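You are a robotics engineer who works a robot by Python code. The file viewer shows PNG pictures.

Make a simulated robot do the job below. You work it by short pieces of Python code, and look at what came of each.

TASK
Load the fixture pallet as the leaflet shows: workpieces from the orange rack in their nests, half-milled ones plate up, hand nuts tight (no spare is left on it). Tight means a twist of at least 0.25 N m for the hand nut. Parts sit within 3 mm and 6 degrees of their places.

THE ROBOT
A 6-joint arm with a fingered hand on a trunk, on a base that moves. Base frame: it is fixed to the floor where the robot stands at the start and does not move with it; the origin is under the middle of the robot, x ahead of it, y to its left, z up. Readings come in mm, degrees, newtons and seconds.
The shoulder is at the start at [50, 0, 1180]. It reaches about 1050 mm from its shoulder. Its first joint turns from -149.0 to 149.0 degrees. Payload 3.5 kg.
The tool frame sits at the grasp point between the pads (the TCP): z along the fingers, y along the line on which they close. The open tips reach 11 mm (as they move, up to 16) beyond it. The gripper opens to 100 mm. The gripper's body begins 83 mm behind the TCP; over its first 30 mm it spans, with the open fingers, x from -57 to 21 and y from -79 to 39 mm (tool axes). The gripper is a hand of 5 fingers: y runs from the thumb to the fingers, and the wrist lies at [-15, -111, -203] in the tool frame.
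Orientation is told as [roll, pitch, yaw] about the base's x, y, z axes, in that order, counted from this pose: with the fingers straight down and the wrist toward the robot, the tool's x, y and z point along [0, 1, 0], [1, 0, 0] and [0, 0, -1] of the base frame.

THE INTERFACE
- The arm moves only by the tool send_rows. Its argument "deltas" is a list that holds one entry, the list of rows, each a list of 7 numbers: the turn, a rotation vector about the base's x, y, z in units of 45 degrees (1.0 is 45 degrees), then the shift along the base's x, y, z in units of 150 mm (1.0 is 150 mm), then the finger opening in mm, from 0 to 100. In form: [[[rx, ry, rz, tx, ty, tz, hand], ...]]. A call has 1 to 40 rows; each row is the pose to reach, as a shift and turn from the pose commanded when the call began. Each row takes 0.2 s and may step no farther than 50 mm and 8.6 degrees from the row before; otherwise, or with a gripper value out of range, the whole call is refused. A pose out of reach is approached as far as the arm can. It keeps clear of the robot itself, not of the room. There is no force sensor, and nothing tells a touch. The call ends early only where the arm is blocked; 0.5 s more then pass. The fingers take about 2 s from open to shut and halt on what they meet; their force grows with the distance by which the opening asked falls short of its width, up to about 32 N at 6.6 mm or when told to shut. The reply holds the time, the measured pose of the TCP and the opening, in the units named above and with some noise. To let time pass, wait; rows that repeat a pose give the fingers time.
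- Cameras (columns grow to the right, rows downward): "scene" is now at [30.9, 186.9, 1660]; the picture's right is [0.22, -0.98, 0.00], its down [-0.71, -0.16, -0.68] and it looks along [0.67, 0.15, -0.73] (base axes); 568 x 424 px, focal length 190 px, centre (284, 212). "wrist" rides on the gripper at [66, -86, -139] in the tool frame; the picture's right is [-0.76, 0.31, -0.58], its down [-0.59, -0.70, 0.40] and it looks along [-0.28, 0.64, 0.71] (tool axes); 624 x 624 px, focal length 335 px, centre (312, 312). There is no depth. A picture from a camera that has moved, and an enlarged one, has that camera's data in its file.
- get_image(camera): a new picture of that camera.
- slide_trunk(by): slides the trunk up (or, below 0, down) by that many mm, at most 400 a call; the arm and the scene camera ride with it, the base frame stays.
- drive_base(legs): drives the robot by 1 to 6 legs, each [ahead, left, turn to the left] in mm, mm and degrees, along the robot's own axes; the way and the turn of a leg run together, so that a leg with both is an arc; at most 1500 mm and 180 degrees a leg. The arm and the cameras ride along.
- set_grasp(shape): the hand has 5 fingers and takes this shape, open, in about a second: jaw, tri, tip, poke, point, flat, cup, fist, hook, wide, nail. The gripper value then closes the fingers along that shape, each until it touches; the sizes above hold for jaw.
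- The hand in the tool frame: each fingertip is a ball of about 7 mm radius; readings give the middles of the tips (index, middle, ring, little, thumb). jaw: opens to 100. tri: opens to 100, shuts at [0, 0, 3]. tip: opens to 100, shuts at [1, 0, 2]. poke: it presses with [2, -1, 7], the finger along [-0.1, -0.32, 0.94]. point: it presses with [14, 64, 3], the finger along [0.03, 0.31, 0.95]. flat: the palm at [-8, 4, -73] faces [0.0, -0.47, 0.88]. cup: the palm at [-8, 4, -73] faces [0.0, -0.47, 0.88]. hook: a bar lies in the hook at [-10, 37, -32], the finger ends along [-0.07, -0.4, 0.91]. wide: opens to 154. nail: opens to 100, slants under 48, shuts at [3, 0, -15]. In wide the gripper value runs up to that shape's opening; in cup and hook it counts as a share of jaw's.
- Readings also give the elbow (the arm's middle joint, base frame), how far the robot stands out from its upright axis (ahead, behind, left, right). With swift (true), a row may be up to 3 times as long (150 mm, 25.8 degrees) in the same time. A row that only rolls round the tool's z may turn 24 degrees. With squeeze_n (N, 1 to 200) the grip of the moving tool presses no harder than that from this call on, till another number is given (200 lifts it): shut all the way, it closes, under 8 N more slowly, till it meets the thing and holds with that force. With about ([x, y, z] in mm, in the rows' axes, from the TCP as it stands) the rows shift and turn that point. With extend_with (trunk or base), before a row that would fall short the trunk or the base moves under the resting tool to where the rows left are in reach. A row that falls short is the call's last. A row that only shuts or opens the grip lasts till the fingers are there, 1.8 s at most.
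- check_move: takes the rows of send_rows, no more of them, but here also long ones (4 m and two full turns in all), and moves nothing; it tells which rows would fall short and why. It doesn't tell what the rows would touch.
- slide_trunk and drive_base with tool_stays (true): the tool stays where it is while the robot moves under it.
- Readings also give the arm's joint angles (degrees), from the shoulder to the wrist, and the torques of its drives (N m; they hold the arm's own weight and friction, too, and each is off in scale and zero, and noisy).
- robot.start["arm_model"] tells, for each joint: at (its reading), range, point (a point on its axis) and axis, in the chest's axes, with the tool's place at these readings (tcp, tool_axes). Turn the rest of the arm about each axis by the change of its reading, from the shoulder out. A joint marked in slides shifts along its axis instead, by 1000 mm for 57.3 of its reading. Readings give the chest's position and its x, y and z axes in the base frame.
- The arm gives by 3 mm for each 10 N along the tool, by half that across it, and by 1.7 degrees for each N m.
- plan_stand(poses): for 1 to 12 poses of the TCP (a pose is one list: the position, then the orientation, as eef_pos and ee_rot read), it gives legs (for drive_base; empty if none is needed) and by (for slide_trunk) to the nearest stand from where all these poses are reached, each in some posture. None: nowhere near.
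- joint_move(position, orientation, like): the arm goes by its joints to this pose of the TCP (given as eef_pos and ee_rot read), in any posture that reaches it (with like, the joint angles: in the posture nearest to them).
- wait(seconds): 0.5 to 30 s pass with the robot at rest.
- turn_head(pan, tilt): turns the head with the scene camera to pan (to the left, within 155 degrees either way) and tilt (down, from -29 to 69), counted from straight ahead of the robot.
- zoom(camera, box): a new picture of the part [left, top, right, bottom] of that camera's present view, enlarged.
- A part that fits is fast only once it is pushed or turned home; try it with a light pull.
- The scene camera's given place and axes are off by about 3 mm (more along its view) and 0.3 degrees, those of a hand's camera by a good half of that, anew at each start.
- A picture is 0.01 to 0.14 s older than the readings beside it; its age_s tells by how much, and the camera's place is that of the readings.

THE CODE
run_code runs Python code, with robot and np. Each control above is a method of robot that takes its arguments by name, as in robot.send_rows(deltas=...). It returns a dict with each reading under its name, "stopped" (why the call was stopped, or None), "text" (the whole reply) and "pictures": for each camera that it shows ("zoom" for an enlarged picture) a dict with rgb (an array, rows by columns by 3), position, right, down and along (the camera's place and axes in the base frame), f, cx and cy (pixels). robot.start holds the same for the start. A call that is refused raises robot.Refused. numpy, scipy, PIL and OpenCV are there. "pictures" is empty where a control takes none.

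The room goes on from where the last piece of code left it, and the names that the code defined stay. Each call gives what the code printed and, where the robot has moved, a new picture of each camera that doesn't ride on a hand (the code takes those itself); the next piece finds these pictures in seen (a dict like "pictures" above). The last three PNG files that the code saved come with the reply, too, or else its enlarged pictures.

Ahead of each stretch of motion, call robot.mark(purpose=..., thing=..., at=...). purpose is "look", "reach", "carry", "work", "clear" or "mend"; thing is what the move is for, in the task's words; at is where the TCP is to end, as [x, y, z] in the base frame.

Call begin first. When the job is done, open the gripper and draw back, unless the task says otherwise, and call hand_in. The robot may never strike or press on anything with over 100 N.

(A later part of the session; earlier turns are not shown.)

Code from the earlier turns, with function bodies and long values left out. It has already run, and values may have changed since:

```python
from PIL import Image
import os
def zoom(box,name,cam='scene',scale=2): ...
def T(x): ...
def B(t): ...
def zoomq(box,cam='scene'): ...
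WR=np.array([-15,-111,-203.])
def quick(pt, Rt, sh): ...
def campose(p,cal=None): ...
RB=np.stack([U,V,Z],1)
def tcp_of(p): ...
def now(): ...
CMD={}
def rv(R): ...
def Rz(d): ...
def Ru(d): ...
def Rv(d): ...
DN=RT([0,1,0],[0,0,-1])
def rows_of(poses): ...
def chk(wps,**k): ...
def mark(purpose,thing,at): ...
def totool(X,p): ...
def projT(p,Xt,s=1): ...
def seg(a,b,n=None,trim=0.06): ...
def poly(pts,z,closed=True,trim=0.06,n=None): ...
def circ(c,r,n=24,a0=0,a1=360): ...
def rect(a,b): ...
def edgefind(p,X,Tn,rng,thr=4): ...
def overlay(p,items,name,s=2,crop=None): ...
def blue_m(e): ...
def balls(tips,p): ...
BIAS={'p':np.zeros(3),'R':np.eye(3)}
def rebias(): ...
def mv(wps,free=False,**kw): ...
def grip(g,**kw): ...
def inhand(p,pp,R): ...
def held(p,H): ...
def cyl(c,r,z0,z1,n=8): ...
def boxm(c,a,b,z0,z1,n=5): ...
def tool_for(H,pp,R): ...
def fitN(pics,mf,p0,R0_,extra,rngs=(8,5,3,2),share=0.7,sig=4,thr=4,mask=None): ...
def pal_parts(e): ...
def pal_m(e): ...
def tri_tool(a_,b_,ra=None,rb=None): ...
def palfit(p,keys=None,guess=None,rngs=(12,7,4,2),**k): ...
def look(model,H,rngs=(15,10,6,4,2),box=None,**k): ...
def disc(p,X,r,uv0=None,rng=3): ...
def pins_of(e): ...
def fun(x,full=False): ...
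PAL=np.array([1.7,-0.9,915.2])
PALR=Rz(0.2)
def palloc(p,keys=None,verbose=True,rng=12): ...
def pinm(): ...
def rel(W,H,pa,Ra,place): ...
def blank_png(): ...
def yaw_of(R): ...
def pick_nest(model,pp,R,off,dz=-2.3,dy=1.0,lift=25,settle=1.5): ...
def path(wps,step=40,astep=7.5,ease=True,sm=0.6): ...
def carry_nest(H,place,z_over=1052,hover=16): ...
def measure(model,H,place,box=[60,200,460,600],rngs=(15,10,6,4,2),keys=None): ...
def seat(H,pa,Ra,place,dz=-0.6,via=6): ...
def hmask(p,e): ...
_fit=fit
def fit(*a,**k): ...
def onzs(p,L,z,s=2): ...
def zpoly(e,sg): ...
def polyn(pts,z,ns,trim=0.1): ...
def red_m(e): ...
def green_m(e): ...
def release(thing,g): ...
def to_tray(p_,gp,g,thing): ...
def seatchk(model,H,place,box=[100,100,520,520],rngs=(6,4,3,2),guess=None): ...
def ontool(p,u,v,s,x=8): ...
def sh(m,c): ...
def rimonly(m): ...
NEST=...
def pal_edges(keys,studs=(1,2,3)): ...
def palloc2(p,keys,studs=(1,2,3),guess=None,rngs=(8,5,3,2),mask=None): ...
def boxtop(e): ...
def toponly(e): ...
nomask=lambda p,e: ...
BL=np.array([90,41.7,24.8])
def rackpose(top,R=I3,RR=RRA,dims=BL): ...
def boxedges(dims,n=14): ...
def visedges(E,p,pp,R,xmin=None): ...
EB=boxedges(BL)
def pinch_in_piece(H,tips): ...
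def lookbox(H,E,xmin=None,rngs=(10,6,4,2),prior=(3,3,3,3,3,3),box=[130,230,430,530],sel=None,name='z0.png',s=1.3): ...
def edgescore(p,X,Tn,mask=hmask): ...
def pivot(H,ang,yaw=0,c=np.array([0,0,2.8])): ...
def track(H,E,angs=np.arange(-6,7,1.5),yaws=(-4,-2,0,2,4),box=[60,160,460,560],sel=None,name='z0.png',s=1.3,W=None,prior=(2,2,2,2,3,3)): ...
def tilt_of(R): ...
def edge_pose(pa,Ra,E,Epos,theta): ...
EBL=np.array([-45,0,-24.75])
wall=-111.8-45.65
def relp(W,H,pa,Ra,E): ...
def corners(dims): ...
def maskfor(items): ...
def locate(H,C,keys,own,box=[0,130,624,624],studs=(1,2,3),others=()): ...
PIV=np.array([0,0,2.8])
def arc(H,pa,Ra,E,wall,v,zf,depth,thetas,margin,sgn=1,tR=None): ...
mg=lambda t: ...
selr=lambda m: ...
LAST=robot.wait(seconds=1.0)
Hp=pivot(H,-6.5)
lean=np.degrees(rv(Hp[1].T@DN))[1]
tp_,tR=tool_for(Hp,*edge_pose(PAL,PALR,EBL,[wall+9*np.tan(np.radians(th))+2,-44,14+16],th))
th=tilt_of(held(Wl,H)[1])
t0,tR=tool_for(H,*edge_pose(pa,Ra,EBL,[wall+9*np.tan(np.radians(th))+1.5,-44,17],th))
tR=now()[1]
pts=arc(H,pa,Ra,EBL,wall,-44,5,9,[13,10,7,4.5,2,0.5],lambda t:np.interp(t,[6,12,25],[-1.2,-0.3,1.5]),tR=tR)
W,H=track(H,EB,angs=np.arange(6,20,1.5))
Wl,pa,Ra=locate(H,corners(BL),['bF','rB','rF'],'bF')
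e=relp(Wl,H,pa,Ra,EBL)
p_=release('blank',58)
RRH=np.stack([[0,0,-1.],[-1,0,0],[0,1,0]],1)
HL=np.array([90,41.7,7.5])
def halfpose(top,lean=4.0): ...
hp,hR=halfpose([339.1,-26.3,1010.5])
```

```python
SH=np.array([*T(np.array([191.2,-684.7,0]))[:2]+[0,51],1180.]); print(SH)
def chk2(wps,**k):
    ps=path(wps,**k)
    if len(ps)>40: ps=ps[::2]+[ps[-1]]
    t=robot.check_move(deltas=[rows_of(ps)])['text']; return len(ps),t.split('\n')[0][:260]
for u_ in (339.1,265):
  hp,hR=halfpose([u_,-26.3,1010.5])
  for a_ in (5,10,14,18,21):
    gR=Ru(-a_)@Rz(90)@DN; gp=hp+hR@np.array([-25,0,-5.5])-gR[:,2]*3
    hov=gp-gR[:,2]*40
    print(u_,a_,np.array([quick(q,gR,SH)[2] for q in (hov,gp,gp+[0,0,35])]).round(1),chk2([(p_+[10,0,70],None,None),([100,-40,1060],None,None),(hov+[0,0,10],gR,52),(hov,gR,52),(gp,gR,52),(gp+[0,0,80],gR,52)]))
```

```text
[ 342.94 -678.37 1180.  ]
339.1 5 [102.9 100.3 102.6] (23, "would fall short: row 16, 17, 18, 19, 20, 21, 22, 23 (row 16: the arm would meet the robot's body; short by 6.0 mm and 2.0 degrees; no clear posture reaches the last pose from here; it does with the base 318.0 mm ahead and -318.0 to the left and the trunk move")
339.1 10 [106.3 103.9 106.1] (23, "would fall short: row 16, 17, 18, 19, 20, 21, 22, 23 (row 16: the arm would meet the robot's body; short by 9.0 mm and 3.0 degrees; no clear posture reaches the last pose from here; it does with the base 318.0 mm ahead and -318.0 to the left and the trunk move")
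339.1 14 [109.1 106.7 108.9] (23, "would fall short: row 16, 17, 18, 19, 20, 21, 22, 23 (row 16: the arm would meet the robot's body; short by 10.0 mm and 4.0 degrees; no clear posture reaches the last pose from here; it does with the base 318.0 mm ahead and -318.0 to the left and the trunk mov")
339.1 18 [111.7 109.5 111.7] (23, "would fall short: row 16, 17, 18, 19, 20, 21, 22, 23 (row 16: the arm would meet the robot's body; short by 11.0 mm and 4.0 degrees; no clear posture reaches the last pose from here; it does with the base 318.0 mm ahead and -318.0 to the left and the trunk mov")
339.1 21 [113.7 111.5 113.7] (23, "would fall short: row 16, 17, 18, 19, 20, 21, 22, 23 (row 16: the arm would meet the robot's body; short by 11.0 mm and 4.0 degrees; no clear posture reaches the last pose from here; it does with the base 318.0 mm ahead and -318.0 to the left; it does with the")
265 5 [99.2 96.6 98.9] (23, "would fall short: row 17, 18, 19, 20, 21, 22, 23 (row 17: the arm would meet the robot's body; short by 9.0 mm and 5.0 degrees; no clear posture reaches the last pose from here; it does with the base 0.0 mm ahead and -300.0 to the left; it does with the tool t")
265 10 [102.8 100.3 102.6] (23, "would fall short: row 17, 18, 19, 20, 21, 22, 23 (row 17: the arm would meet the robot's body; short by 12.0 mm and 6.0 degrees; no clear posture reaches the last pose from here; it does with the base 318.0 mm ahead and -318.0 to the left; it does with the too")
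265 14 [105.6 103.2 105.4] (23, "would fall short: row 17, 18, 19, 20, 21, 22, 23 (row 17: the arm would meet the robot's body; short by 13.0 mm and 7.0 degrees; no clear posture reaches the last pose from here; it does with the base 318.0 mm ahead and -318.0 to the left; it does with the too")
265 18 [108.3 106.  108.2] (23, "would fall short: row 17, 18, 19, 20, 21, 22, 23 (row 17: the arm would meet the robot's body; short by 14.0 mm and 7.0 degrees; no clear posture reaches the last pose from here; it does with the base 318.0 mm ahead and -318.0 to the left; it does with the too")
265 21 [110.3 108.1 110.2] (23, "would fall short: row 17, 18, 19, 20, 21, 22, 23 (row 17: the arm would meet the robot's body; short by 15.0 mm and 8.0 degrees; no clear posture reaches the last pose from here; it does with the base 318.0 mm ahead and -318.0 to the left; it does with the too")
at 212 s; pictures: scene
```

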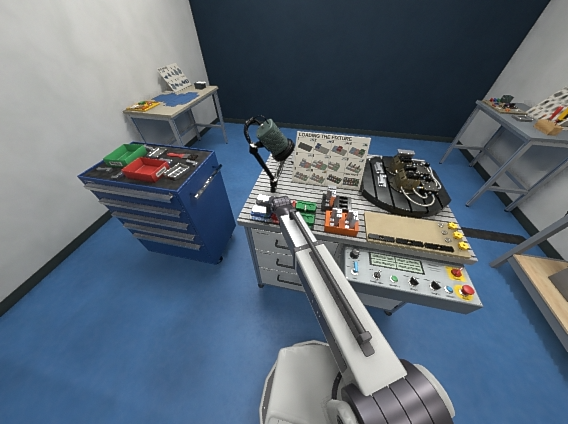

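```python
for u_ in (339.1,265):
  hp,hR=halfpose([u_,-26.3,1010.5])
  for a_ in (-14,-10,-7,-4,-1,2):
    gR=Ru(-a_)@Rz(90)@DN; gp=hp+hR@np.array([-30,0,-5.5])-gR[:,2]*3
    hov=gp+[0,0,38]
    n,t=chk2([(p_+[10,0,70],None,None),([100,-40,1060],None,None),(hov+[0,0,10],gR,52),(hov,gR,52),(gp,gR,52),(gp+[0,0,40],gR,52)])
    print(u_,a_,np.array([quick(q,gR,SH)[2] for q in (hov,gp)]).round(1),n,t[:130])
for b_ in (45,50,55):
  for v_ in (44,-44):
    NR=Rv(-b_)@DN; print(b_,v_,quick(np.array([-30,v_,940.]),NR,SH),chk2([(p_+[10,0,70],None,None),([-6,v_,1010],NR,None),([-30,v_,941],NR,None)])[1][:200])
```

```text
339.1 -14 [89.  86.3] 22 every row is in reach
339.1 -10 [92.1 89.4] 22 every row is in reach
339.1 -7 [94.3 91.7] 22 would fall short: row 18 (row 18: the arm would meet the robot's body; short by 17.0 mm and 6.0 degrees; another posture of the ar
339.1 -4 [96.6 93.9] 22 would fall short: row 17, 18, 19, 20, 21, 22 (row 17: the arm would meet the robot's body; short by 15.0 mm and 6.0 degrees; anoth
339.1 -1 [98.8 96.2] 22 would fall short: row 17, 18, 19, 20, 21, 22 (row 17: the arm would meet the robot's body; short by 19.0 mm and 7.0 degrees; no cl
339.1 2 [101.   98.4] 22 would fall short: row 17, 18, 19, 20, 21, 22 (row 17: the arm would meet the robot's body; short by 22.0 mm and 8.0 degrees; no cl
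265 -14 [84.9 82.1] 22 every row is in reach
265 -10 [88.1 85.3] 22 every row is in reach
265 -7 [90.4 87.7] 22 every row is in reach
265 -4 [92.7 90.1] 22 would fall short: row 18, 19, 20, 21, 22 (row 18: the arm would meet the robot's body; short by 11.0 mm and 6.0 degrees; another p
265 -1 [95.  92.4] 22 would fall short: row 17, 18, 19, 20, 21, 22 (row 17: the arm would meet the robot's body; short by 4.0 mm and 2.0 degrees; no cle
265 2 [97.3 94.7] 22 would fall short: row 17, 18, 19, 20, 21, 22 (row 17: the arm would meet the robot's body; short by 7.0 mm and 4.0 degrees; no cle
45 44 (np.float64(798.1550227788568), np.float64(83.82523643121672), np.float64(80.6830818775419)) every row is in reach
45 -44 (np.float64(732.935774789687), np.float64(83.27335067116724), np.float64(84.01534126721025)) every row is in reach
50 44 (np.float64(807.798213540779), np.float64(83.03018338324893), np.float64(82.9401014648478)) every row is in reach
50 -44 (np.float64(743.4254255667581), np.float64(82.4232719781251), np.float64(86.41514207470107)) every row is in reach
55 44 (np.float64(817.1383605743292), np.float64(82.17322577531168), np.float64(85.07514339441481)) every row is in reach
55 -44 (np.float64(753.5638724763442), np.float64(81.50823575940463), np.float64(88.68066078258116)) every row is in reach
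at 212 s; pictures: scene
```

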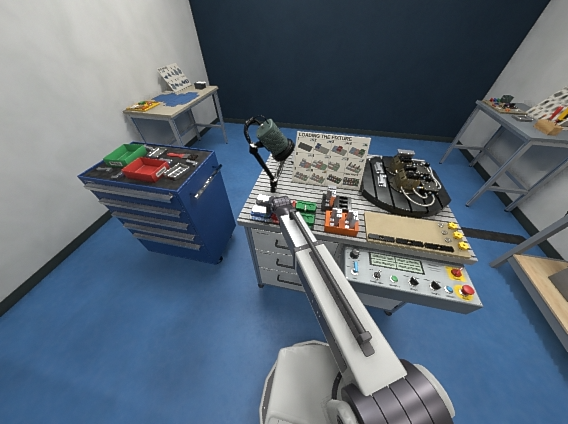

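```python
hp,hR=halfpose([339.1,-26.3,1010.5])
gR=Ru(11)@Rz(90)@DN; gp=hp+hR@np.array([-30,0,-5.3])-gR[:,2]*3; hov=gp+[0,-3,32]
mark('reach','half-milled workpiece',gp)
mv([(p_+[5,0,25],None,None,18),(p_+[15,0,72],None,None,32),([100,-40,1055],None,None),(hov+[-12,0,18],gR,53),(hov,gR,53,20)])
print(LAST['fingertips'])
W9=zoomq([130,230,430,530],'wrist')
ZP=[(-44,2.3),(-44,-20.4),(-26.1,-20.4),(-26.1,-14.4),(44,-14.4),(44,20.2),(23.2,20.2),(23.2,2.3)]
EPl=boxedges(HL)
m=visedges(EPl,W9,hp,hR,xmin=15-45+40)
overlay(W9,[(visedges(EPl,W9,hp,hR),hp,hR),(np.vstack([poly(ZP,-24.8),poly(ZP,-7.5)]),hp,hR)],'z0.png',s=2)
S=zoomq([240,180,305,229]); Image.fromarray(S['rgb']).save('z1.png')
```

```text
at [ 338.74  -31.36 1029.48] miss [-0.36 -0.99 -0.89] rot miss [ 0.32 -0.31 -0.32] gap 51.8 q [9.4, 94.7, 0.0, 8.8, 38.1, -90.5, -101.4] t 217.8
[[0.5, 33.4, 2.6], [-8.6, -12.1, -32.0], [-24.0, -17.3, -41.7], [-32.8, -16.2, -49.5], [-0.2, -34.6, 3.2]]
at 218 s; pictures: scene, z0.png, z1.png
```

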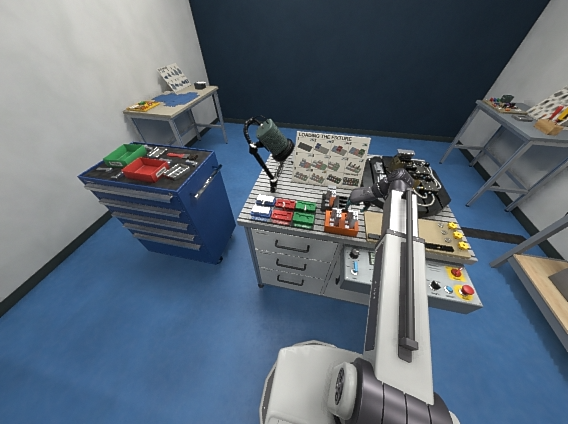

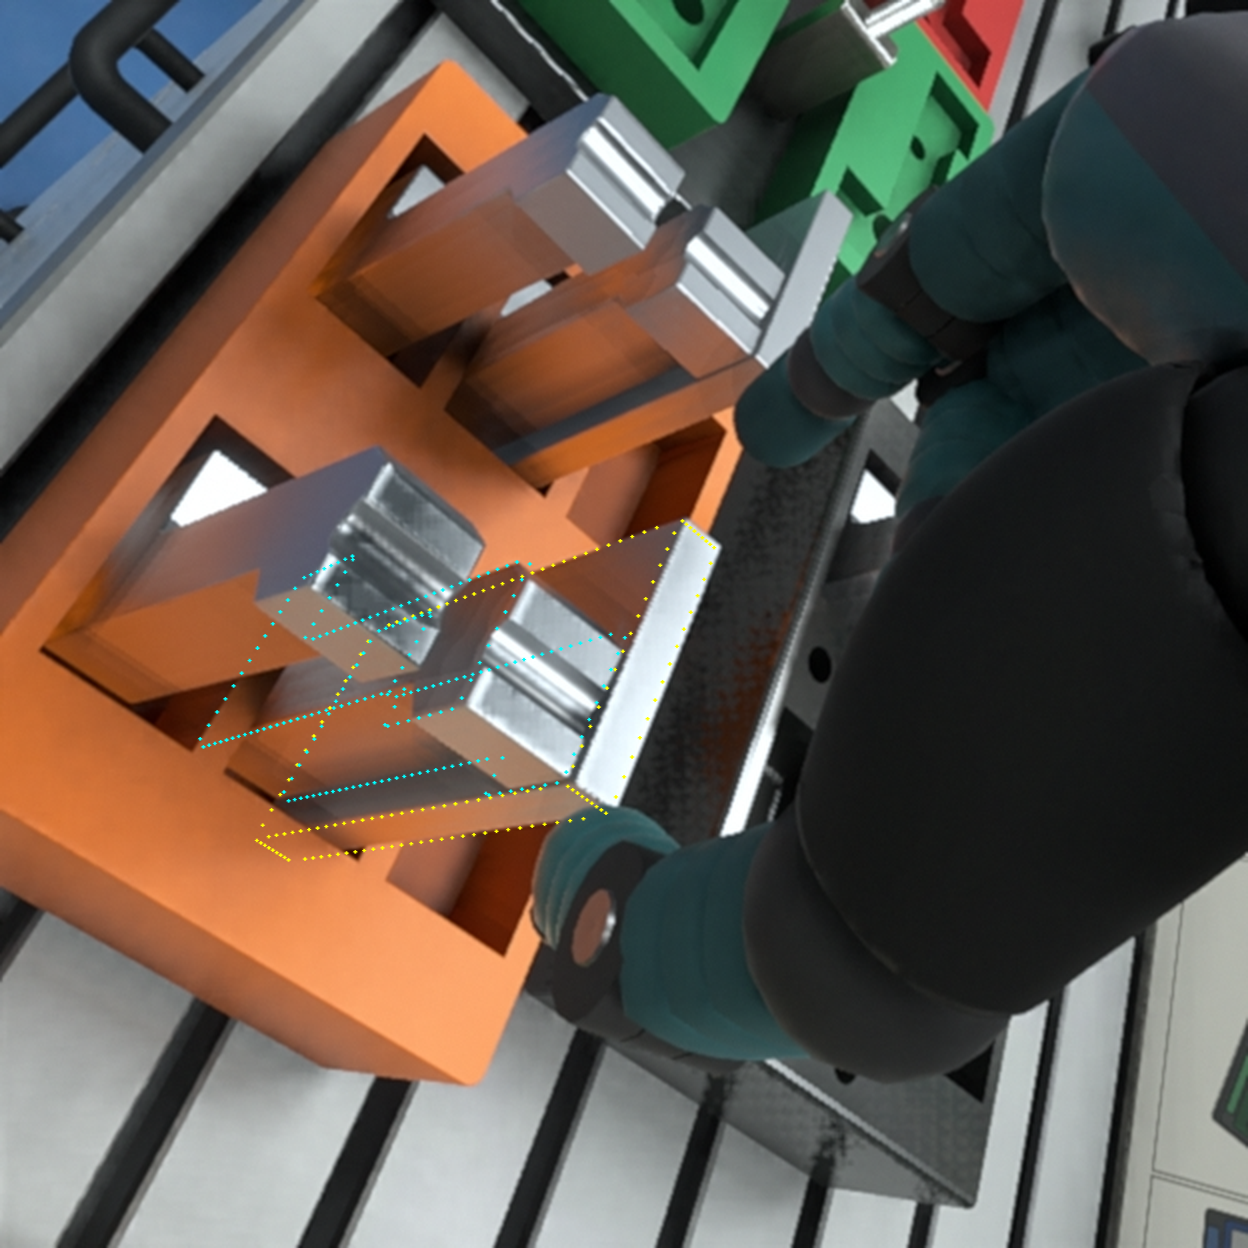

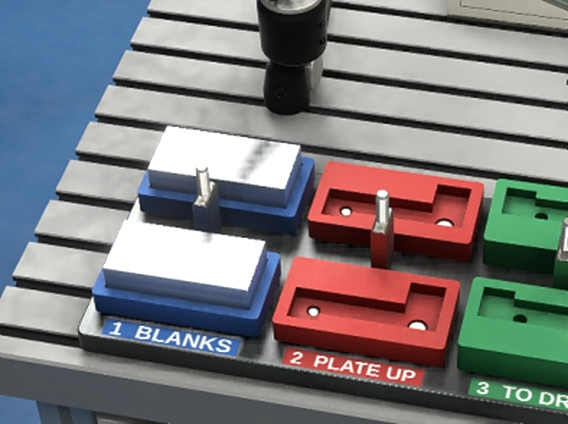

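```python
def plate_rack(e):
    t=e[0]
    return np.vstack([seg((-45,-20.85,0),(-45,20.85,0),20),seg((-45,3,-t),(-45,20.85,-t),12),seg((-45,20.85,0),(-45,20.85,-t),6),seg((-45,-20.85,0),(-45,-20.85,-t),6),
      seg((-44,20.85,-t),(-15,20.85,-t),14),seg((-20,-20.85,-t),(15,-20.85,-t),14),seg((-25,-20.85,0),(15,-20.85,0),16)])
pp,R,et=fit(W9,plate_rack,hp,hR,extra=[7.5],rngs=(8,5,3,2),prior=(.8,.8,.8,.7,.7,.7)); print(pp-hp)
overlay(W9,[(plate_rack(et),pp,R)],'z0.png',s=2,crop=(300,450,800,900))
Zr=zoom([215,340,319,444],'z1.png',cam='wrist',scale=1)
```

```text
fit [338.67 -19.57 966.26] rot [-0.85 -0.25 -0.02] extra [7.41] inl 80/88 med 0.14
[-0.43 -0.15  0.39]
at 218 s; pictures: z0.png, z1.png
```

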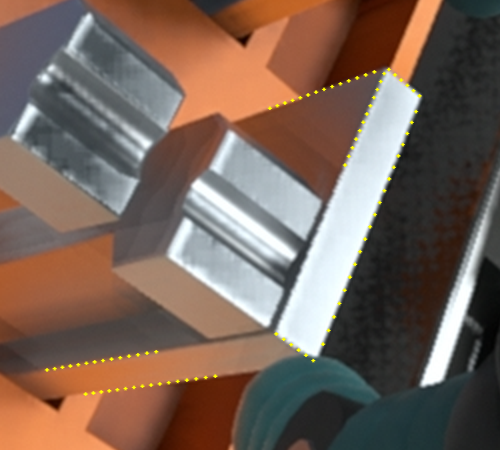

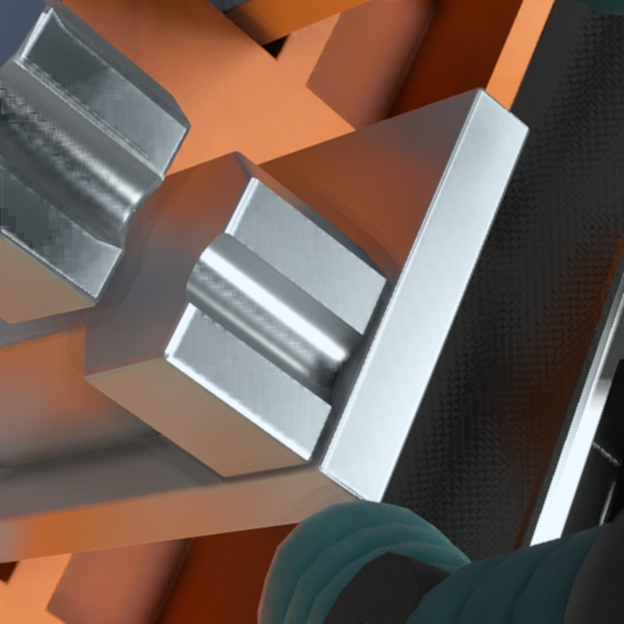

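```python
HL=np.array([90,41.7,7.4]); EPl=boxedges(HL)
rebias(); hp,hR=pp,R
gp=hp+hR@np.array([-30,0.5,-4.8])-gR[:,2]*3
mv([(gp+[0,-1,14],gR,None,12),(gp,gR,None,8)])
W=zoomq([130,230,430,530],'wrist'); pp,R,_=fit(W,plate_rack(et),hp,hR,rngs=(10,6,3,2),prior=(.8,.8,.8,.4,.4,.4))
H=inhand(W,pp,R); print(pinch_in_piece(H,LAST['fingertips']))
overlay(W,[(plate_rack(et),pp,R)],'z0.png',s=1.3)
```

```text
at [ 338.47  -26.02 1000.54] miss [0.43 0.56 1.64] rot miss [-0.32  0.13  0.49] gap 51.8 q [9.4, 91.8, 0.0, 9.2, 38.5, -89.2, -103.3] t 219.2
fit [338.6  -19.02 968.25] rot [0.07 0.08 0.05] extra [] inl 77/88 med 0.09
[array([-30.18,  33.45,  -5.6 ]), array([-29.28, -34.54,  -4.31])]
at 219 s; pictures: scene, z0.png
```

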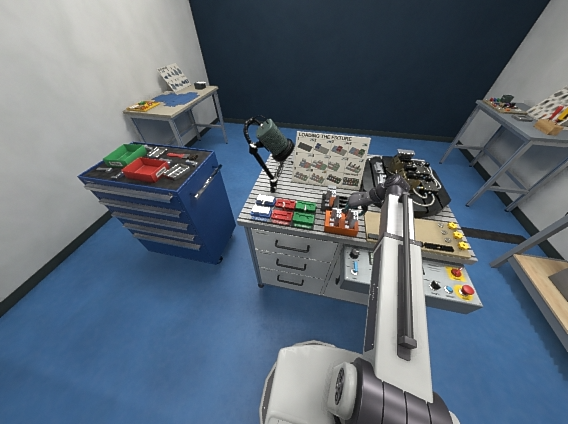

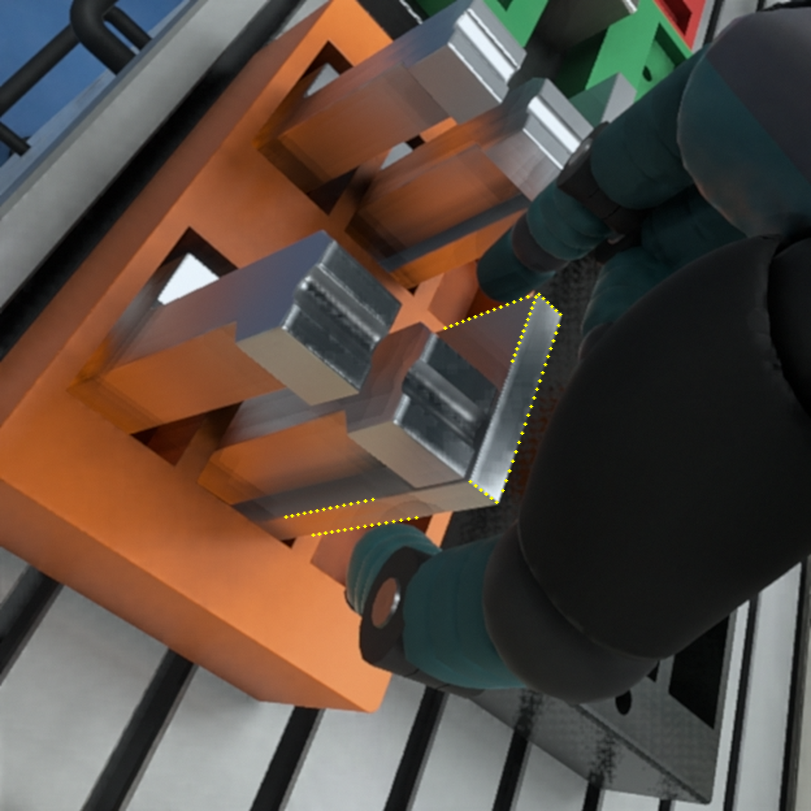

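```python
grip(0); LAST=robot.wait(seconds=1.0); print(LAST['finger_gap'],LAST['fingertips'])
W=zoomq([130,230,430,530],'wrist'); pp,R,_=fit(W,plate_rack(et),*held(W,H),rngs=(10,6,3,2),prior=(1,1,1,1,1,1))
H=inhand(W,pp,R); print(pinch_in_piece(H,LAST['fingertips']))
assert all(-7.5<q[2]<-2 for q in pinch_in_piece(H,LAST['fingertips']))
mark('carry','half-milled workpiece',[-30,44,942])
mv([(gp+[0,0,38],None,None,10)])
W=zoomq([130,230,430,530],'wrist'); pp,R,_=fit(W,plate_rack(et),*held(W,H),rngs=(10,6,3,2),prior=(1,1,1,2,2,2))
H=inhand(W,pp,R); print(pinch_in_piece(H,LAST['fingertips']),np.degrees(rv(H[1].T@DN)))
overlay(W,[(plate_rack(et),pp,R),(np.vstack([poly(ZP,-24.8)]),pp,R)],'z0.png',s=1.6)
```

```text
grip gap 42.0 tips [[-0.2, 26.0, 3.8], [-9.3, -11.6, -32.7], [-24.0, -17.3, -41.7], [-32.8, -16.2, -49.5], [-0.2, -27.1, 3.3]] at [ 338.74  -26.03 1000.49] t 220.5
33.4 [[-0.2, 24.8, 4.2], [-8.4, -17.2, -45.0], [-23.3, -20.2, -51.6], [-32.3, -17.2, -60.4], [0.2, -25.0, 2.8]]
fit [336.45 -18.57 968.12] rot [0.04 0.15 0.74] extra [] inl 68/88 med 0.14
[array([-28.66,  22.73,  -4.84]), array([-29.88, -27.07,  -5.67])]
at [ 338.07  -24.77 1037.32] miss [0.03 1.81 0.42] rot miss [-0.21  0.    0.49] gap 33.0 q [9.4, 95.3, 0.0, 9.3, 38.4, -91.9, -101.2] t 222.9
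fit [ 336.01  -16.91 1005.03] rot [0.59 0.07 0.27] extra [] inl 65/88 med 0.13
[array([-28.64,  22.82,  -4.72]), array([-29.28, -26.68,  -4.37])] [  0.47 -96.83  -0.42]
at 223 s; pictures: scene, z0.png
```

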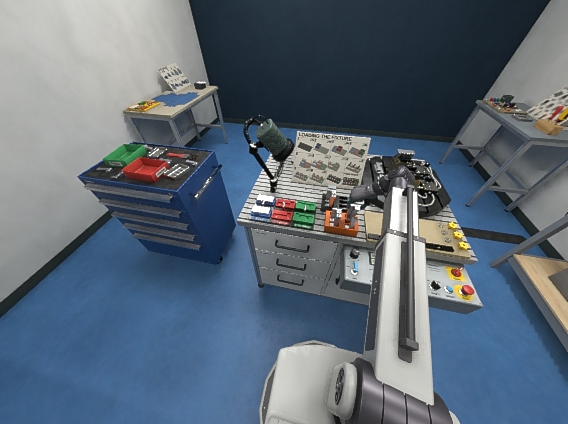

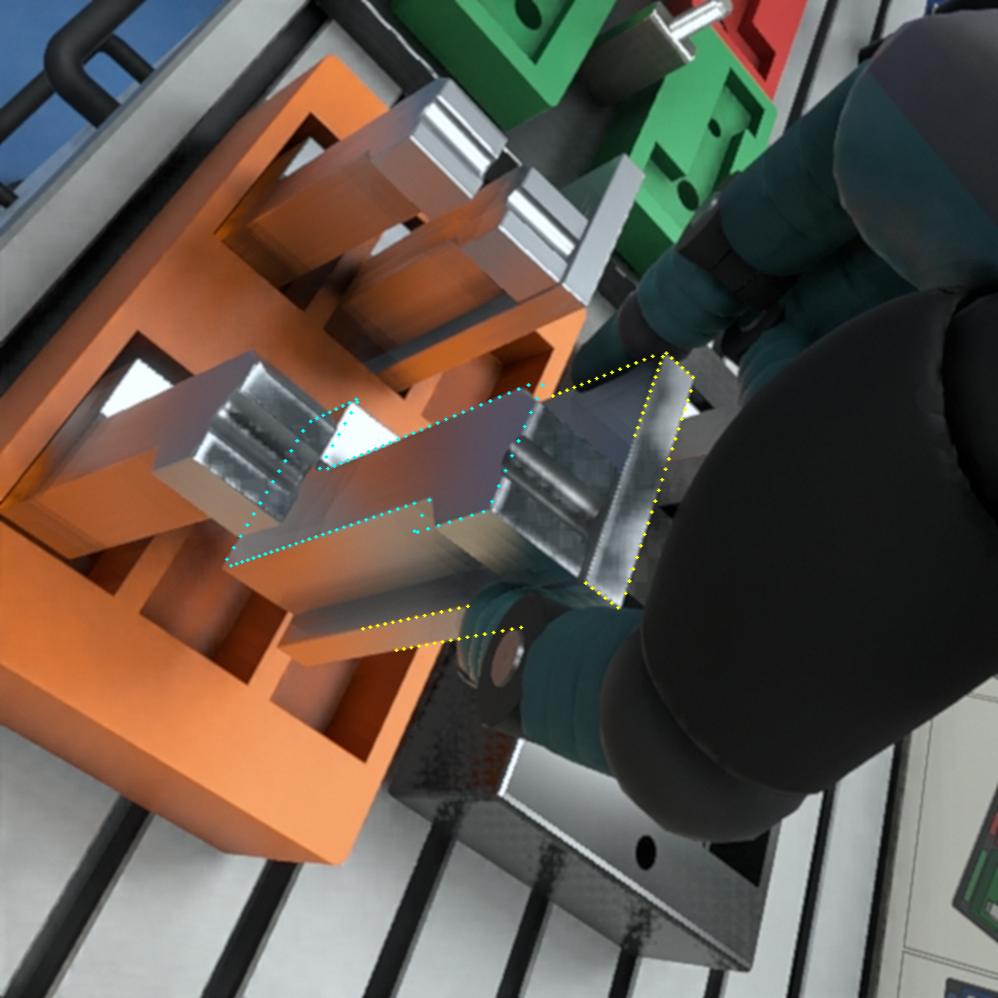

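```python
def prism_edges(pts,z0,z1,ds=2.2,skip=()):
    out=[]; n=len(pts)
    for i in range(n):
        if i in skip: continue
        a,b=pts[i],pts[(i+1)%n]; L=np.hypot(a[0]-b[0],a[1]-b[1])
        for z in (z0,z1):
            if z is not None: out.append(seg((*a,z),(*b,z),n=max(3,int(L/ds)),trim=min(.25,1.2/L)))
    return out
def uprights(pts,z0,z1,ds=2): return [seg((*a,z0),(*a,z1),n=max(3,int(abs(z1-z0)/ds)),trim=.12) for a in pts]
def zedges(sg,z0,z1,both):
    P=[(-42,-20.4),(-26.1,-20.4),(-26.1,-14.4),(44,-14.4),(44,20.2),(23.2,20.2),(23.2,2.3),(-38,2.3)]; P=[(x,sg*y) for x,y in P]
    return prism_edges(P,z0,z1 if both else None,skip=(7,))+uprights([P[i] for i in (1,3,4,5)],z0,z1)
def zboxes(sg,z0,z1): return [(np.array([a,min(sg*c,sg*d),z0]),np.array([b,max(sg*c,sg*d),z1])) for a,b,c,d in [(-44,44,-14.4,2.3),(-44,-26.1,-20.4,2.3),(23.2,44,-14.4,20.2)]]
HALF={'m':np.vstack(prism_edges(rect(90,41.7),0,-7.4)+uprights(rect(90,41.7),0,-7.4)+zedges(1,-24.8,-7.4,False)),'b':[(np.array([-45,-20.85,-7.4]),np.array([45,20.85,0]))]+zboxes(1,-24.8,-7.4),'C':corners([90,41.7,24.8])}
def hitbox(X,o,boxes,eps=0.25):
    d=o-X; hit=np.zeros(len(X),bool)
    with np.errstate(divide='ignore',invalid='ignore'):
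        for lo,hi in boxes:
            t1=(lo+eps-X)/d; t2=(hi-eps-X)/d; a=np.minimum(t1,t2).max(1); b=np.maximum(t1,t2).min(1); hit|=(b>np.maximum(a,0))&(a<1)
    return hit
def handballs(g):
    h=g/2; S=[]
    def cap(a,b,r0,r1,n=4):
        for t in np.linspace(0,1,n): S.append((*(np.array(a)*(1-t)+np.array(b)*t),r0*(1-t)+r1*t))
    cap((0,-h-6,3),(1,-h-13,-16),7.5,11); cap((1,-h-13,-16),(0,-h-14,-46),11,12.5); cap((0,-h-14,-46),(2,-30,-75),13,20)
    cap((0,h+5,4),(1,h+10,-6),7.5,7.5); cap((1,h+10,-6),(2,h+15,-26),7.5,9); cap((2,h+15,-26),(5,33,-67),9,13)
    cap((-10,20,-24),(-10,-12,-36),9,8); cap((-28,12,-28),(-24,-17,-44),9,8); cap((-42,5,-35),(-32,-17,-55),9,8)
    for x in (5,-17,-40): cap((x,20,-72),(x*.6-5,-60,-135),18,22,6)
    cap((-15,-60,-135),(-15,-111,-203),36,48); cap((66,-86,-139),(10,-90,-165),17,10)
    return np.array(S)
def hithand(X,o,tp,tR,g):
    S=handballs(g); C=S[:,:3]@tR.T+tp; d=o-X; L=np.linalg.norm(d,axis=1); d=d/L[:,None]
    w=C[None]-X[:,None]; t=np.clip(np.einsum('nsk,nk->ns',w,d),0,(L-30)[:,None]); return (np.linalg.norm(w-t[...,None]*d[:,None],axis=2)<S[:,3]+0.5).any(1)
def visible(M,p,pp,R,hand=None,env=()):
    o=T(campose(p)[0]); m=M['m']; ok=~hitbox(m[:,:3],R.T@(o-pp),M['b']); X=m[:,:3]@R.T+pp
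    if hand is not None: ok&=~hithand(X,o,*hand)
    if len(env): ok&=~hitbox(X,o,env,0)
    return m[ok]
H0=H
lean=np.degrees(rv(H[1].T@DN))[1]; th0=-lean-48; print(th0)
EH=np.array([44,3,-24.8]); wallR=44.64
tp_,tR=tool_for(H,*edge_pose(PAL,PALR,EH,[wallR-11,44.2+3,14+16],-th0)); print(tp_,np.degrees(rv(tR@DN.T)))
p_=CMD['p']+BIAS['p']
wps=[(p_+[0,5,64],Ru(7)@gR,None,22),(p_+[-45,10,74],Ru(9)@gR,None,30),([90,30,1085],tR,None,30),([tp_[0]+15,tp_[1],tp_[2]+25],tR,None,26),(tp_,tR,None,18)]
print(chk2([(w[0]-BIAS['p'],)+w[1:] for w in wps],astep=6))
```

```text
48.828557999591425
[  -0.93   41.32 1015.58] [  0.32 -48.    -0.34]
(27, 'every row is in reach')
at 223 s; pictures: scene
```

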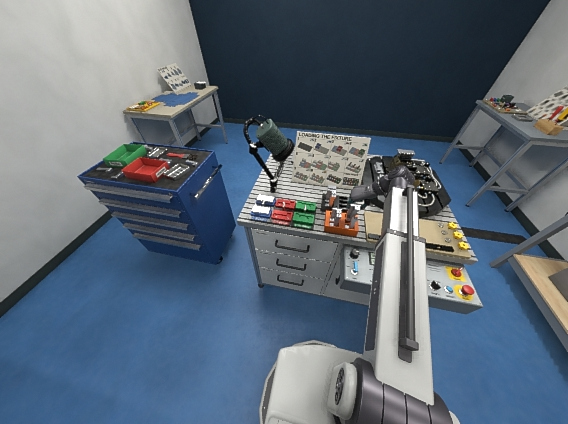

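```python
mv(wps,astep=6); print(LAST['fingertips'])
def corr(p,pa,Ra):
    """the picture with its camera moved so that the pallet appears at its nominal pose"""
    Q=PALR@Ra.T; Qb=RB@Q@RB.T; q=dict(p)
    q['position']=B(PAL+Q@(T(p['position'])-pa))
    for k in ('right','down','along'): q[k]=Qb@p[k]
    return q
def search(M,W,H,angs,yaws,g=42):
    best=(-1,); t=tcp_of(W)
    for a_ in angs:
        for y_ in yaws:
            gs=held(W,pivot(H,a_,y_)); m=visible(M,W,*gs)
            sc=edgescore(W,m[:,:3]@gs[1].T+gs[0],m[:,3:]@gs[1].T)
            if sc>best[0]: best=(sc,a_,y_,gs)
    return best
Wh=zoomq([150,220,430,500],'wrist'); sc,a_,y_,g=search(HALF,Wh,H,np.arange(-12,13,1.5),(-4,-2,0,2,4)); print(a_,y_)
m=visible(HALF,Wh,*g); pp,R,_=fit(Wh,m,*g,rngs=(7,5,3,2),prior=(1.5,1.5,1.5,2,3,3)); H=inhand(Wh,pp,R)
print(pinch_in_piece(H,LAST['fingertips']),np.degrees(rv(H[1].T@DN)))
overlay(Wh,[(m,pp,R),(pal_edges(['rB','rF','gB','gF']),PAL,PALR)],'z0.png',s=1.8)
S=zoomq([255,175,350,246]); overlay(S,[(visible(HALF,S,pp,R),pp,R),(pal_edges(['rB','rF','gB','gF']),PAL,PALR)],'z1.png',s=2)
```

```text
at [  -0.42   42.44 1015.13] miss [ 0.5   1.12 -0.45] rot miss [ 0.1  -0.01  0.54] gap 33.0 q [-38.7, 88.7, 0.0, 16.9, -57.8, -82.7, 26.1] t 228.8
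[[-0.2, 24.8, 4.2], [-8.6, -16.3, -49.3], [-22.7, -18.8, -55.8], [-31.7, -17.1, -63.0], [-1.0, -24.0, 1.2]]
6.0 0
fit [ 23.4   44.72 991.45] rot [-0.13  0.71 -0.44] extra [] inl 182/263 med 0.30
[array([-29.17,  22.69,  -4.95]), array([-31.91, -26.14,  -5.09])] [   0.57 -103.54    0.07]
at 229 s; pictures: scene, z0.png, z1.png
```

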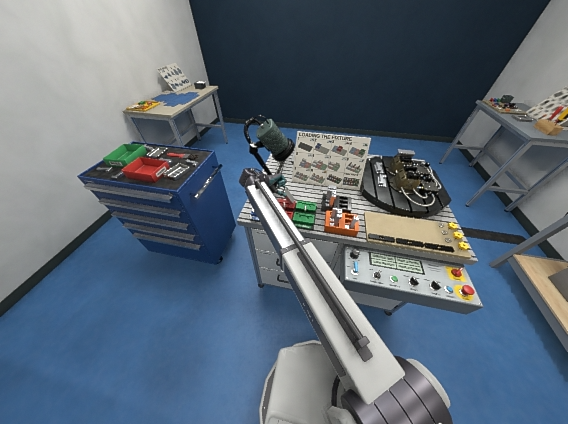

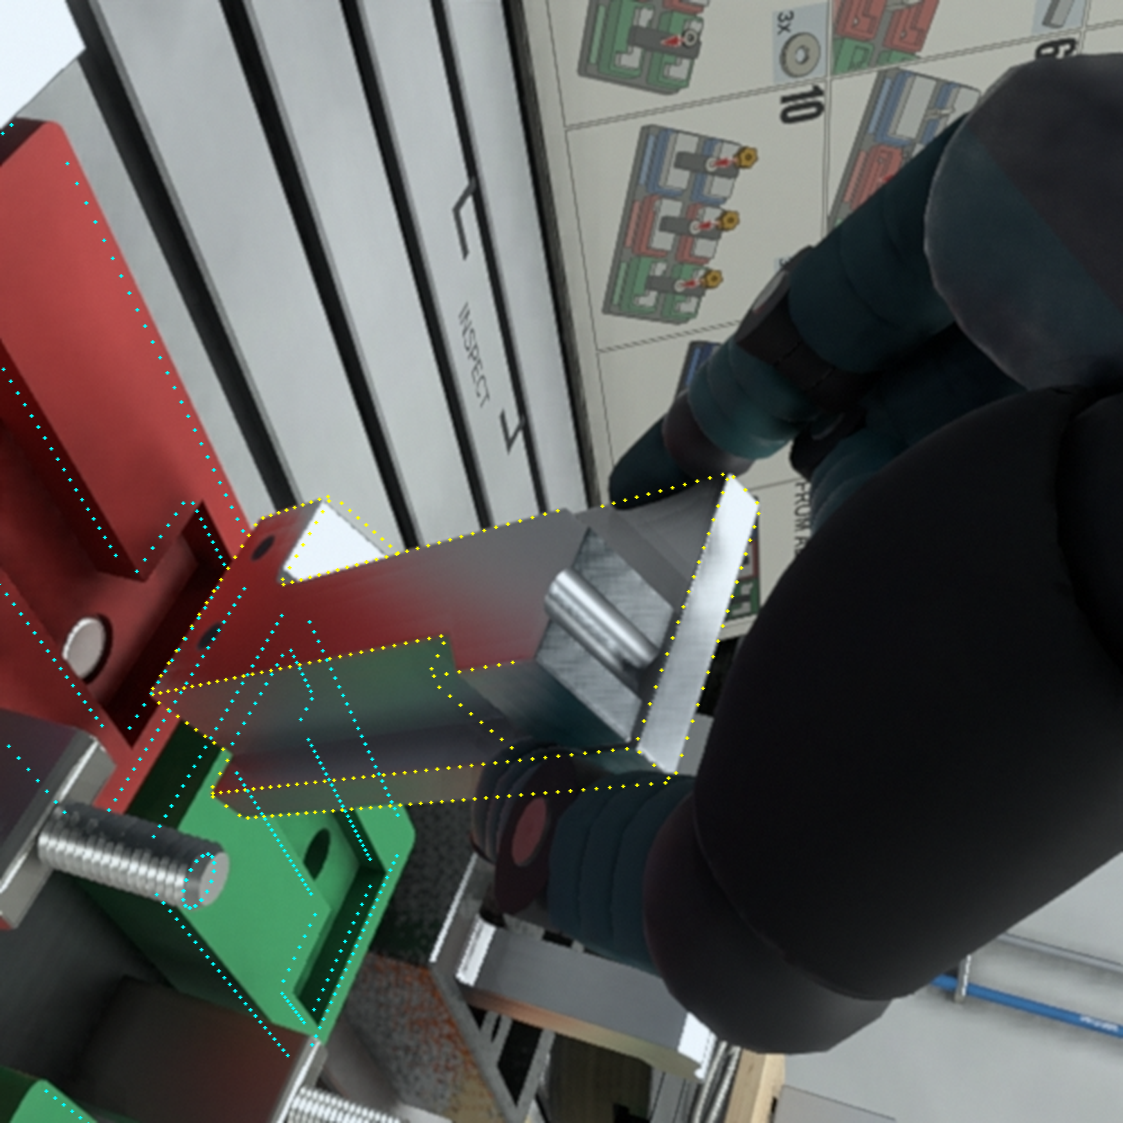

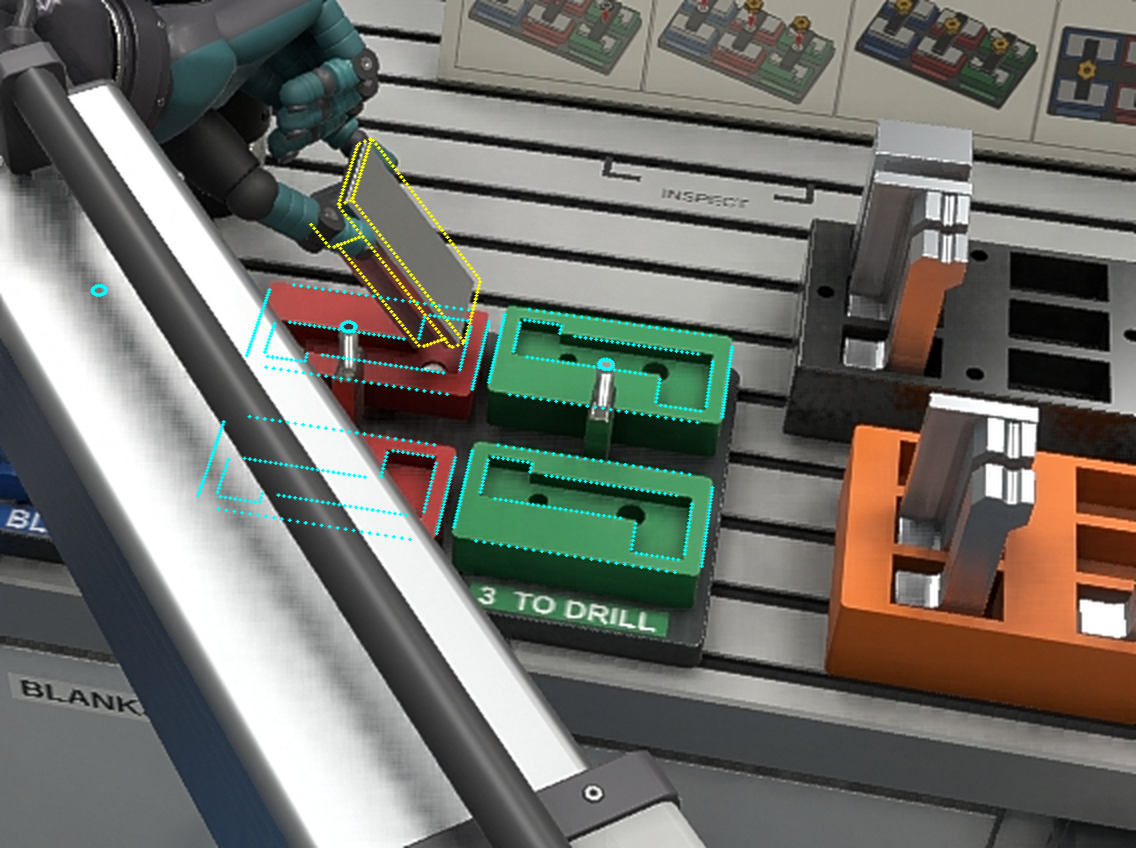

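```python
def vismask(M,p,pp,R,hand=None,env=()):
    o=T(campose(p)[0]); m=M['m']; ok=~hitbox(m[:,:3],R.T@(o-pp),M['b']); X=m[:,:3]@R.T+pp
    if hand is not None: ok&=~hithand(X,o,*hand)
    if len(env): ok&=~hitbox(X,o,env,0)
    return ok
def hitboom(X,o,wr):
    C=SH+(wr-SH)*np.linspace(0,1,30)[:,None]; d=o-X; d/=np.linalg.norm(d,axis=1)[:,None]
    w=C[None]-X[:,None]; t=np.einsum('nsk,nk->ns',w,d); return (np.linalg.norm(w-t[...,None]*d[:,None],axis=2)<68).any(1)
def envboxes():
    E=[(PAL+[u-5,-11,0],PAL+[u+5,11,40]) for u in (-111.8,0,111.8)]+[(PAL+[u-4,-4,0],PAL+[u+4,4,62]) for u in (-111.8,0,111.8)]
    for k,(m,c) in NEST.items(): E.append((PAL+np.array(c)+[-52,-28,-20],PAL+np.array(c)+[52,28,-0.3]))
    return E+[(PAL+lo,PAL+hi) for lo,hi in PLACED]
PLACED=[(np.array([-111.8-45,v-21,10]),np.array([-111.8+45,v+21,29.5])) for v in (44,-44)]
def both(M,H,keys,own,angs,yaws=(-4,-2,0,2,4),g=42,sbox=[255,175,350,246],wbox=[150,220,430,500],lbox=[0,130,494,624],show=True,usescene=True,prior=(2,2,2,2,3,3),extra_edges=None):
    Wh=zoomq(wbox,'wrist'); Wl=zoomq(lbox,'wrist'); t,tR=tcp_of(Wh)
    sc,a_,y_,gs=search(M,Wh,H,angs,yaws); env=envboxes()
    vis=vismask(M,Wh,*gs,env=env)
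    pp,R,_=_fit(Wh,M['m'],*gs,rngs=(7,5,3,2),prior=prior,mask=lambda p,e:vis&hmask(p,e),verbose=False); H=inhand(Wh,pp,R)
    pe=pal_edges(keys)
    if extra_edges is not None: pe=np.vstack([pe,extra_edges])
    def palvis(p,m,scene):
        o=T(campose(p)[0]); X=m[:,:3]@PALR.T+PAL
        ok=~hitbox((X-pp)@R,R.T@(o-pp),M['b'],-2.5)&~hithand(X,o,t,tR,g)&~hitbox(X+[0,0,.6],o,env,0)
        return ok&~hitboom(X,o,t+tR@WR) if scene else ok
    v1=palvis(Wl,pe,False); pa,Ra,_=_fit(Wl,pe,PAL,PALR,rngs=(10,6,3,2),prior=(3,3,3,.12,.12,.15),mask=lambda p,e:v1&hmask(p,e),verbose=False)
    pics=[corr(Wh,pa,Ra)]; Q=PALR@Ra.T; p1=PAL+Q@(pp-pa); R1=Q@R; t1=PAL+Q@(t-pa); masks=[vis]
    S=None
    if usescene:
        S=zoomq(sbox); v2=palvis(S,pe,True)
        ps_,Rs_,_=_fit(S,pe,PAL,PALR,free=(0,1),rngs=(4,3,2),mask=lambda p,e:v2,verbose=False)
        S=corr(S,ps_,Rs_); pics.append(S); masks.append(vismask(M,S,p1,R1,hand=(t1,Q@tR,g),env=env)&~hitboom(M['m'][:,:3]@R1.T+p1,T(campose(S)[0]),t+tR@WR))
    mk=lambda p,e:masks[[q is p for q in pics].index(True)]&hmask(p,e)
    p2,R2,_=_fit(pics,M['m'],p1,R1,rngs=(4,3,2),prior=prior,mask=mk)
    print('search',a_,y_,'pal',pa-PAL,np.degrees(rv(Ra@PALR.T)),'n',v1.sum(),[m_.sum() for m_ in masks],'shift by 2nd view',p2-p1)
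    pp,R=pa+Q.T@(p2-PAL),Q.T@R2; H=inhand(Wh,pp,R)
    print('pinch',*pinch_in_piece(H,LAST['fingertips']),'lean',np.degrees(rv(H[1].T@DN)))
    if show:
        ims=[]
        for p,m_,v_ in zip(pics,masks,[palvis(Wh,pe,False),v2 if usescene else None]):
            if p is S:
                c=projT(S,p2,3); x0=int(np.clip(c[0]-310,0,1704-620)); y0=int(np.clip(c[1]-330,0,1272-748))
                overlay(p,[(M['m'][m_],p2,R2),(pe[v_],PAL,PALR)],'/tmp/_a.png',s=3,crop=(x0,y0,x0+620,y0+748))
            else: overlay(p,[(M['m'][m_],p2,R2),(pe[v_],PAL,PALR)],'/tmp/_a.png',s=1.2)
            ims.append(np.array(Image.open('/tmp/_a.png'))[:748])
        Image.fromarray(np.hstack(ims)).save('z0.png')
    return Wh,H,pa,Ra
W,H,pa,Ra=both(HALF,H,['rB','rF','gB','gF'],'rB',[0],[0]); e=relp(W,H,pa,Ra,EH)
```

```text
fit [ 21.2   43.67 990.18] rot [ 0.04 -0.1   0.07] extra [] inl 344/752 med 0.26
search 0 0 pal [2.02 0.8  1.44] [-0.13 -0.28 -0.23] n 743 [np.int64(262), np.int64(201)] shift by 2nd view [-0.32 -0.15  0.15]
pinch [-28.8   22.9   -4.66] [-31.61 -25.92  -4.85] lean [   0.52 -103.42   -0.04]
edge at [23.94 47.7  24.67] centre [19.65 44.51 74.98] rot(zyx) [ 0.73 55.69  0.33]
at 229 s; pictures: _a.png, z0.png
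```

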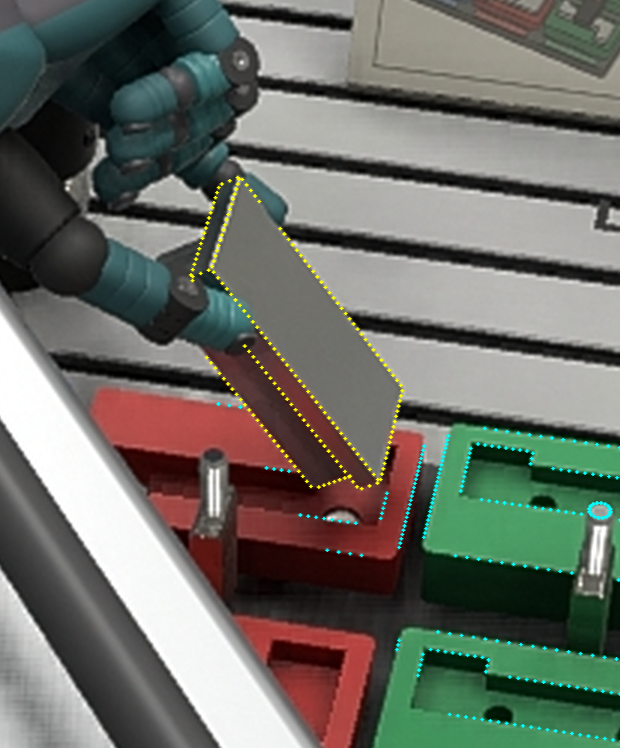

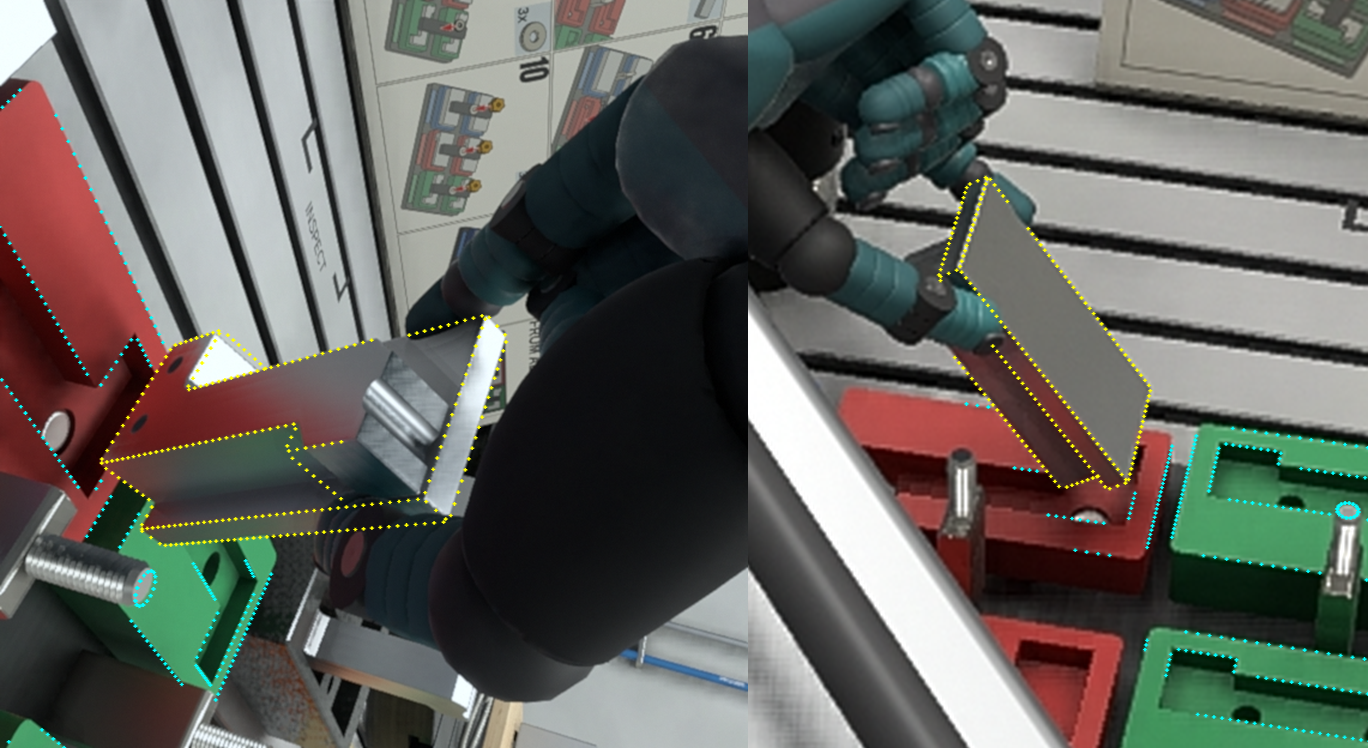

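```python
def zpath(H,pa,Ra,tR,u0,v,zf,depth,spec,E=EH):
    """spec: (theta, d from the end wall, h above the floor)"""
    P=H[1].T@(PIV-H[0]); out=[]
    for th,d,h in spec:
        pp,R=edge_pose(pa,Ra,E,[u0+wallR-d,v+E[1],zf+h],-th); out.append(pp+R@P-tR@PIV)
    return out
def ride(th,h,depth=8.9): return (th,22.07-(depth-h)/np.tan(np.radians(th)),h)
def tip_in(H,pa,Ra,u0,v,zf,depth,E,th_end=22,h=2.5):
    rebias(); th=-tilt_of(Ra.T@held(W,H)[1])
    s0=ride(th,h,depth); s0=(th,s0[1]-1.0,h)
    t0,tR=tool_for(H,*edge_pose(pa,Ra,E,[u0+wallR-s0[1],v+E[1],zf+depth+3],-th))
    ths=np.linspace(th,th_end,max(2,int((th-th_end)/4)+1))[1:]
    pts=zpath(H,pa,Ra,tR,u0,v,zf,depth,[s0]+[ride(t_,h,depth) for t_ in ths],E)
    mv([(t0,tR,None,6),(t0-[0,0,1],tR,None,1)]+[(q,tR,None,6) for q in pts],ease=False); return th-th_end
dth=tip_in(H,pa,Ra,0,44.2,5.1,8.9,EH)
W,H,pa,Ra=both(HALF,H,['rB','rF','gB','gF'],'rB',np.arange(-dth-8,-dth+8.1,1.5)); e=relp(W,H,pa,Ra,EH)
os.remove('/tmp/_a.png')
```

```text
at [-21.85  40.99 971.82] miss [-0.38 -1.32  0.14] rot miss [-0.22 -0.15 -0.06] gap 33.1 q [-39.9, 85.6, 0.0, 18.0, -58.2, -82.8, 29.3] t 231.5
fit [  7.53  44.91 959.84] rot [0.73 0.01 1.6 ] extra [] inl 240/752 med 0.48
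search -31.19398934824236 -2 pal [2.17 0.21 1.69] [-0.12 -0.16 -0.22] n 594 [np.int64(219), np.int64(170)] shift by 2nd view [-0.39  1.57  0.11]
pinch [-28.29  21.66  -3.84] [-32.62 -27.04  -3.39] lean [ -0.01 -71.96  -2.67]
edge at [35.99 49.8   4.09] centre [ 5.99 45.79 44.64] rot(zyx) [ 2.19 23.97 -0.31]
at 231 s; pictures: scene, z0.png
```

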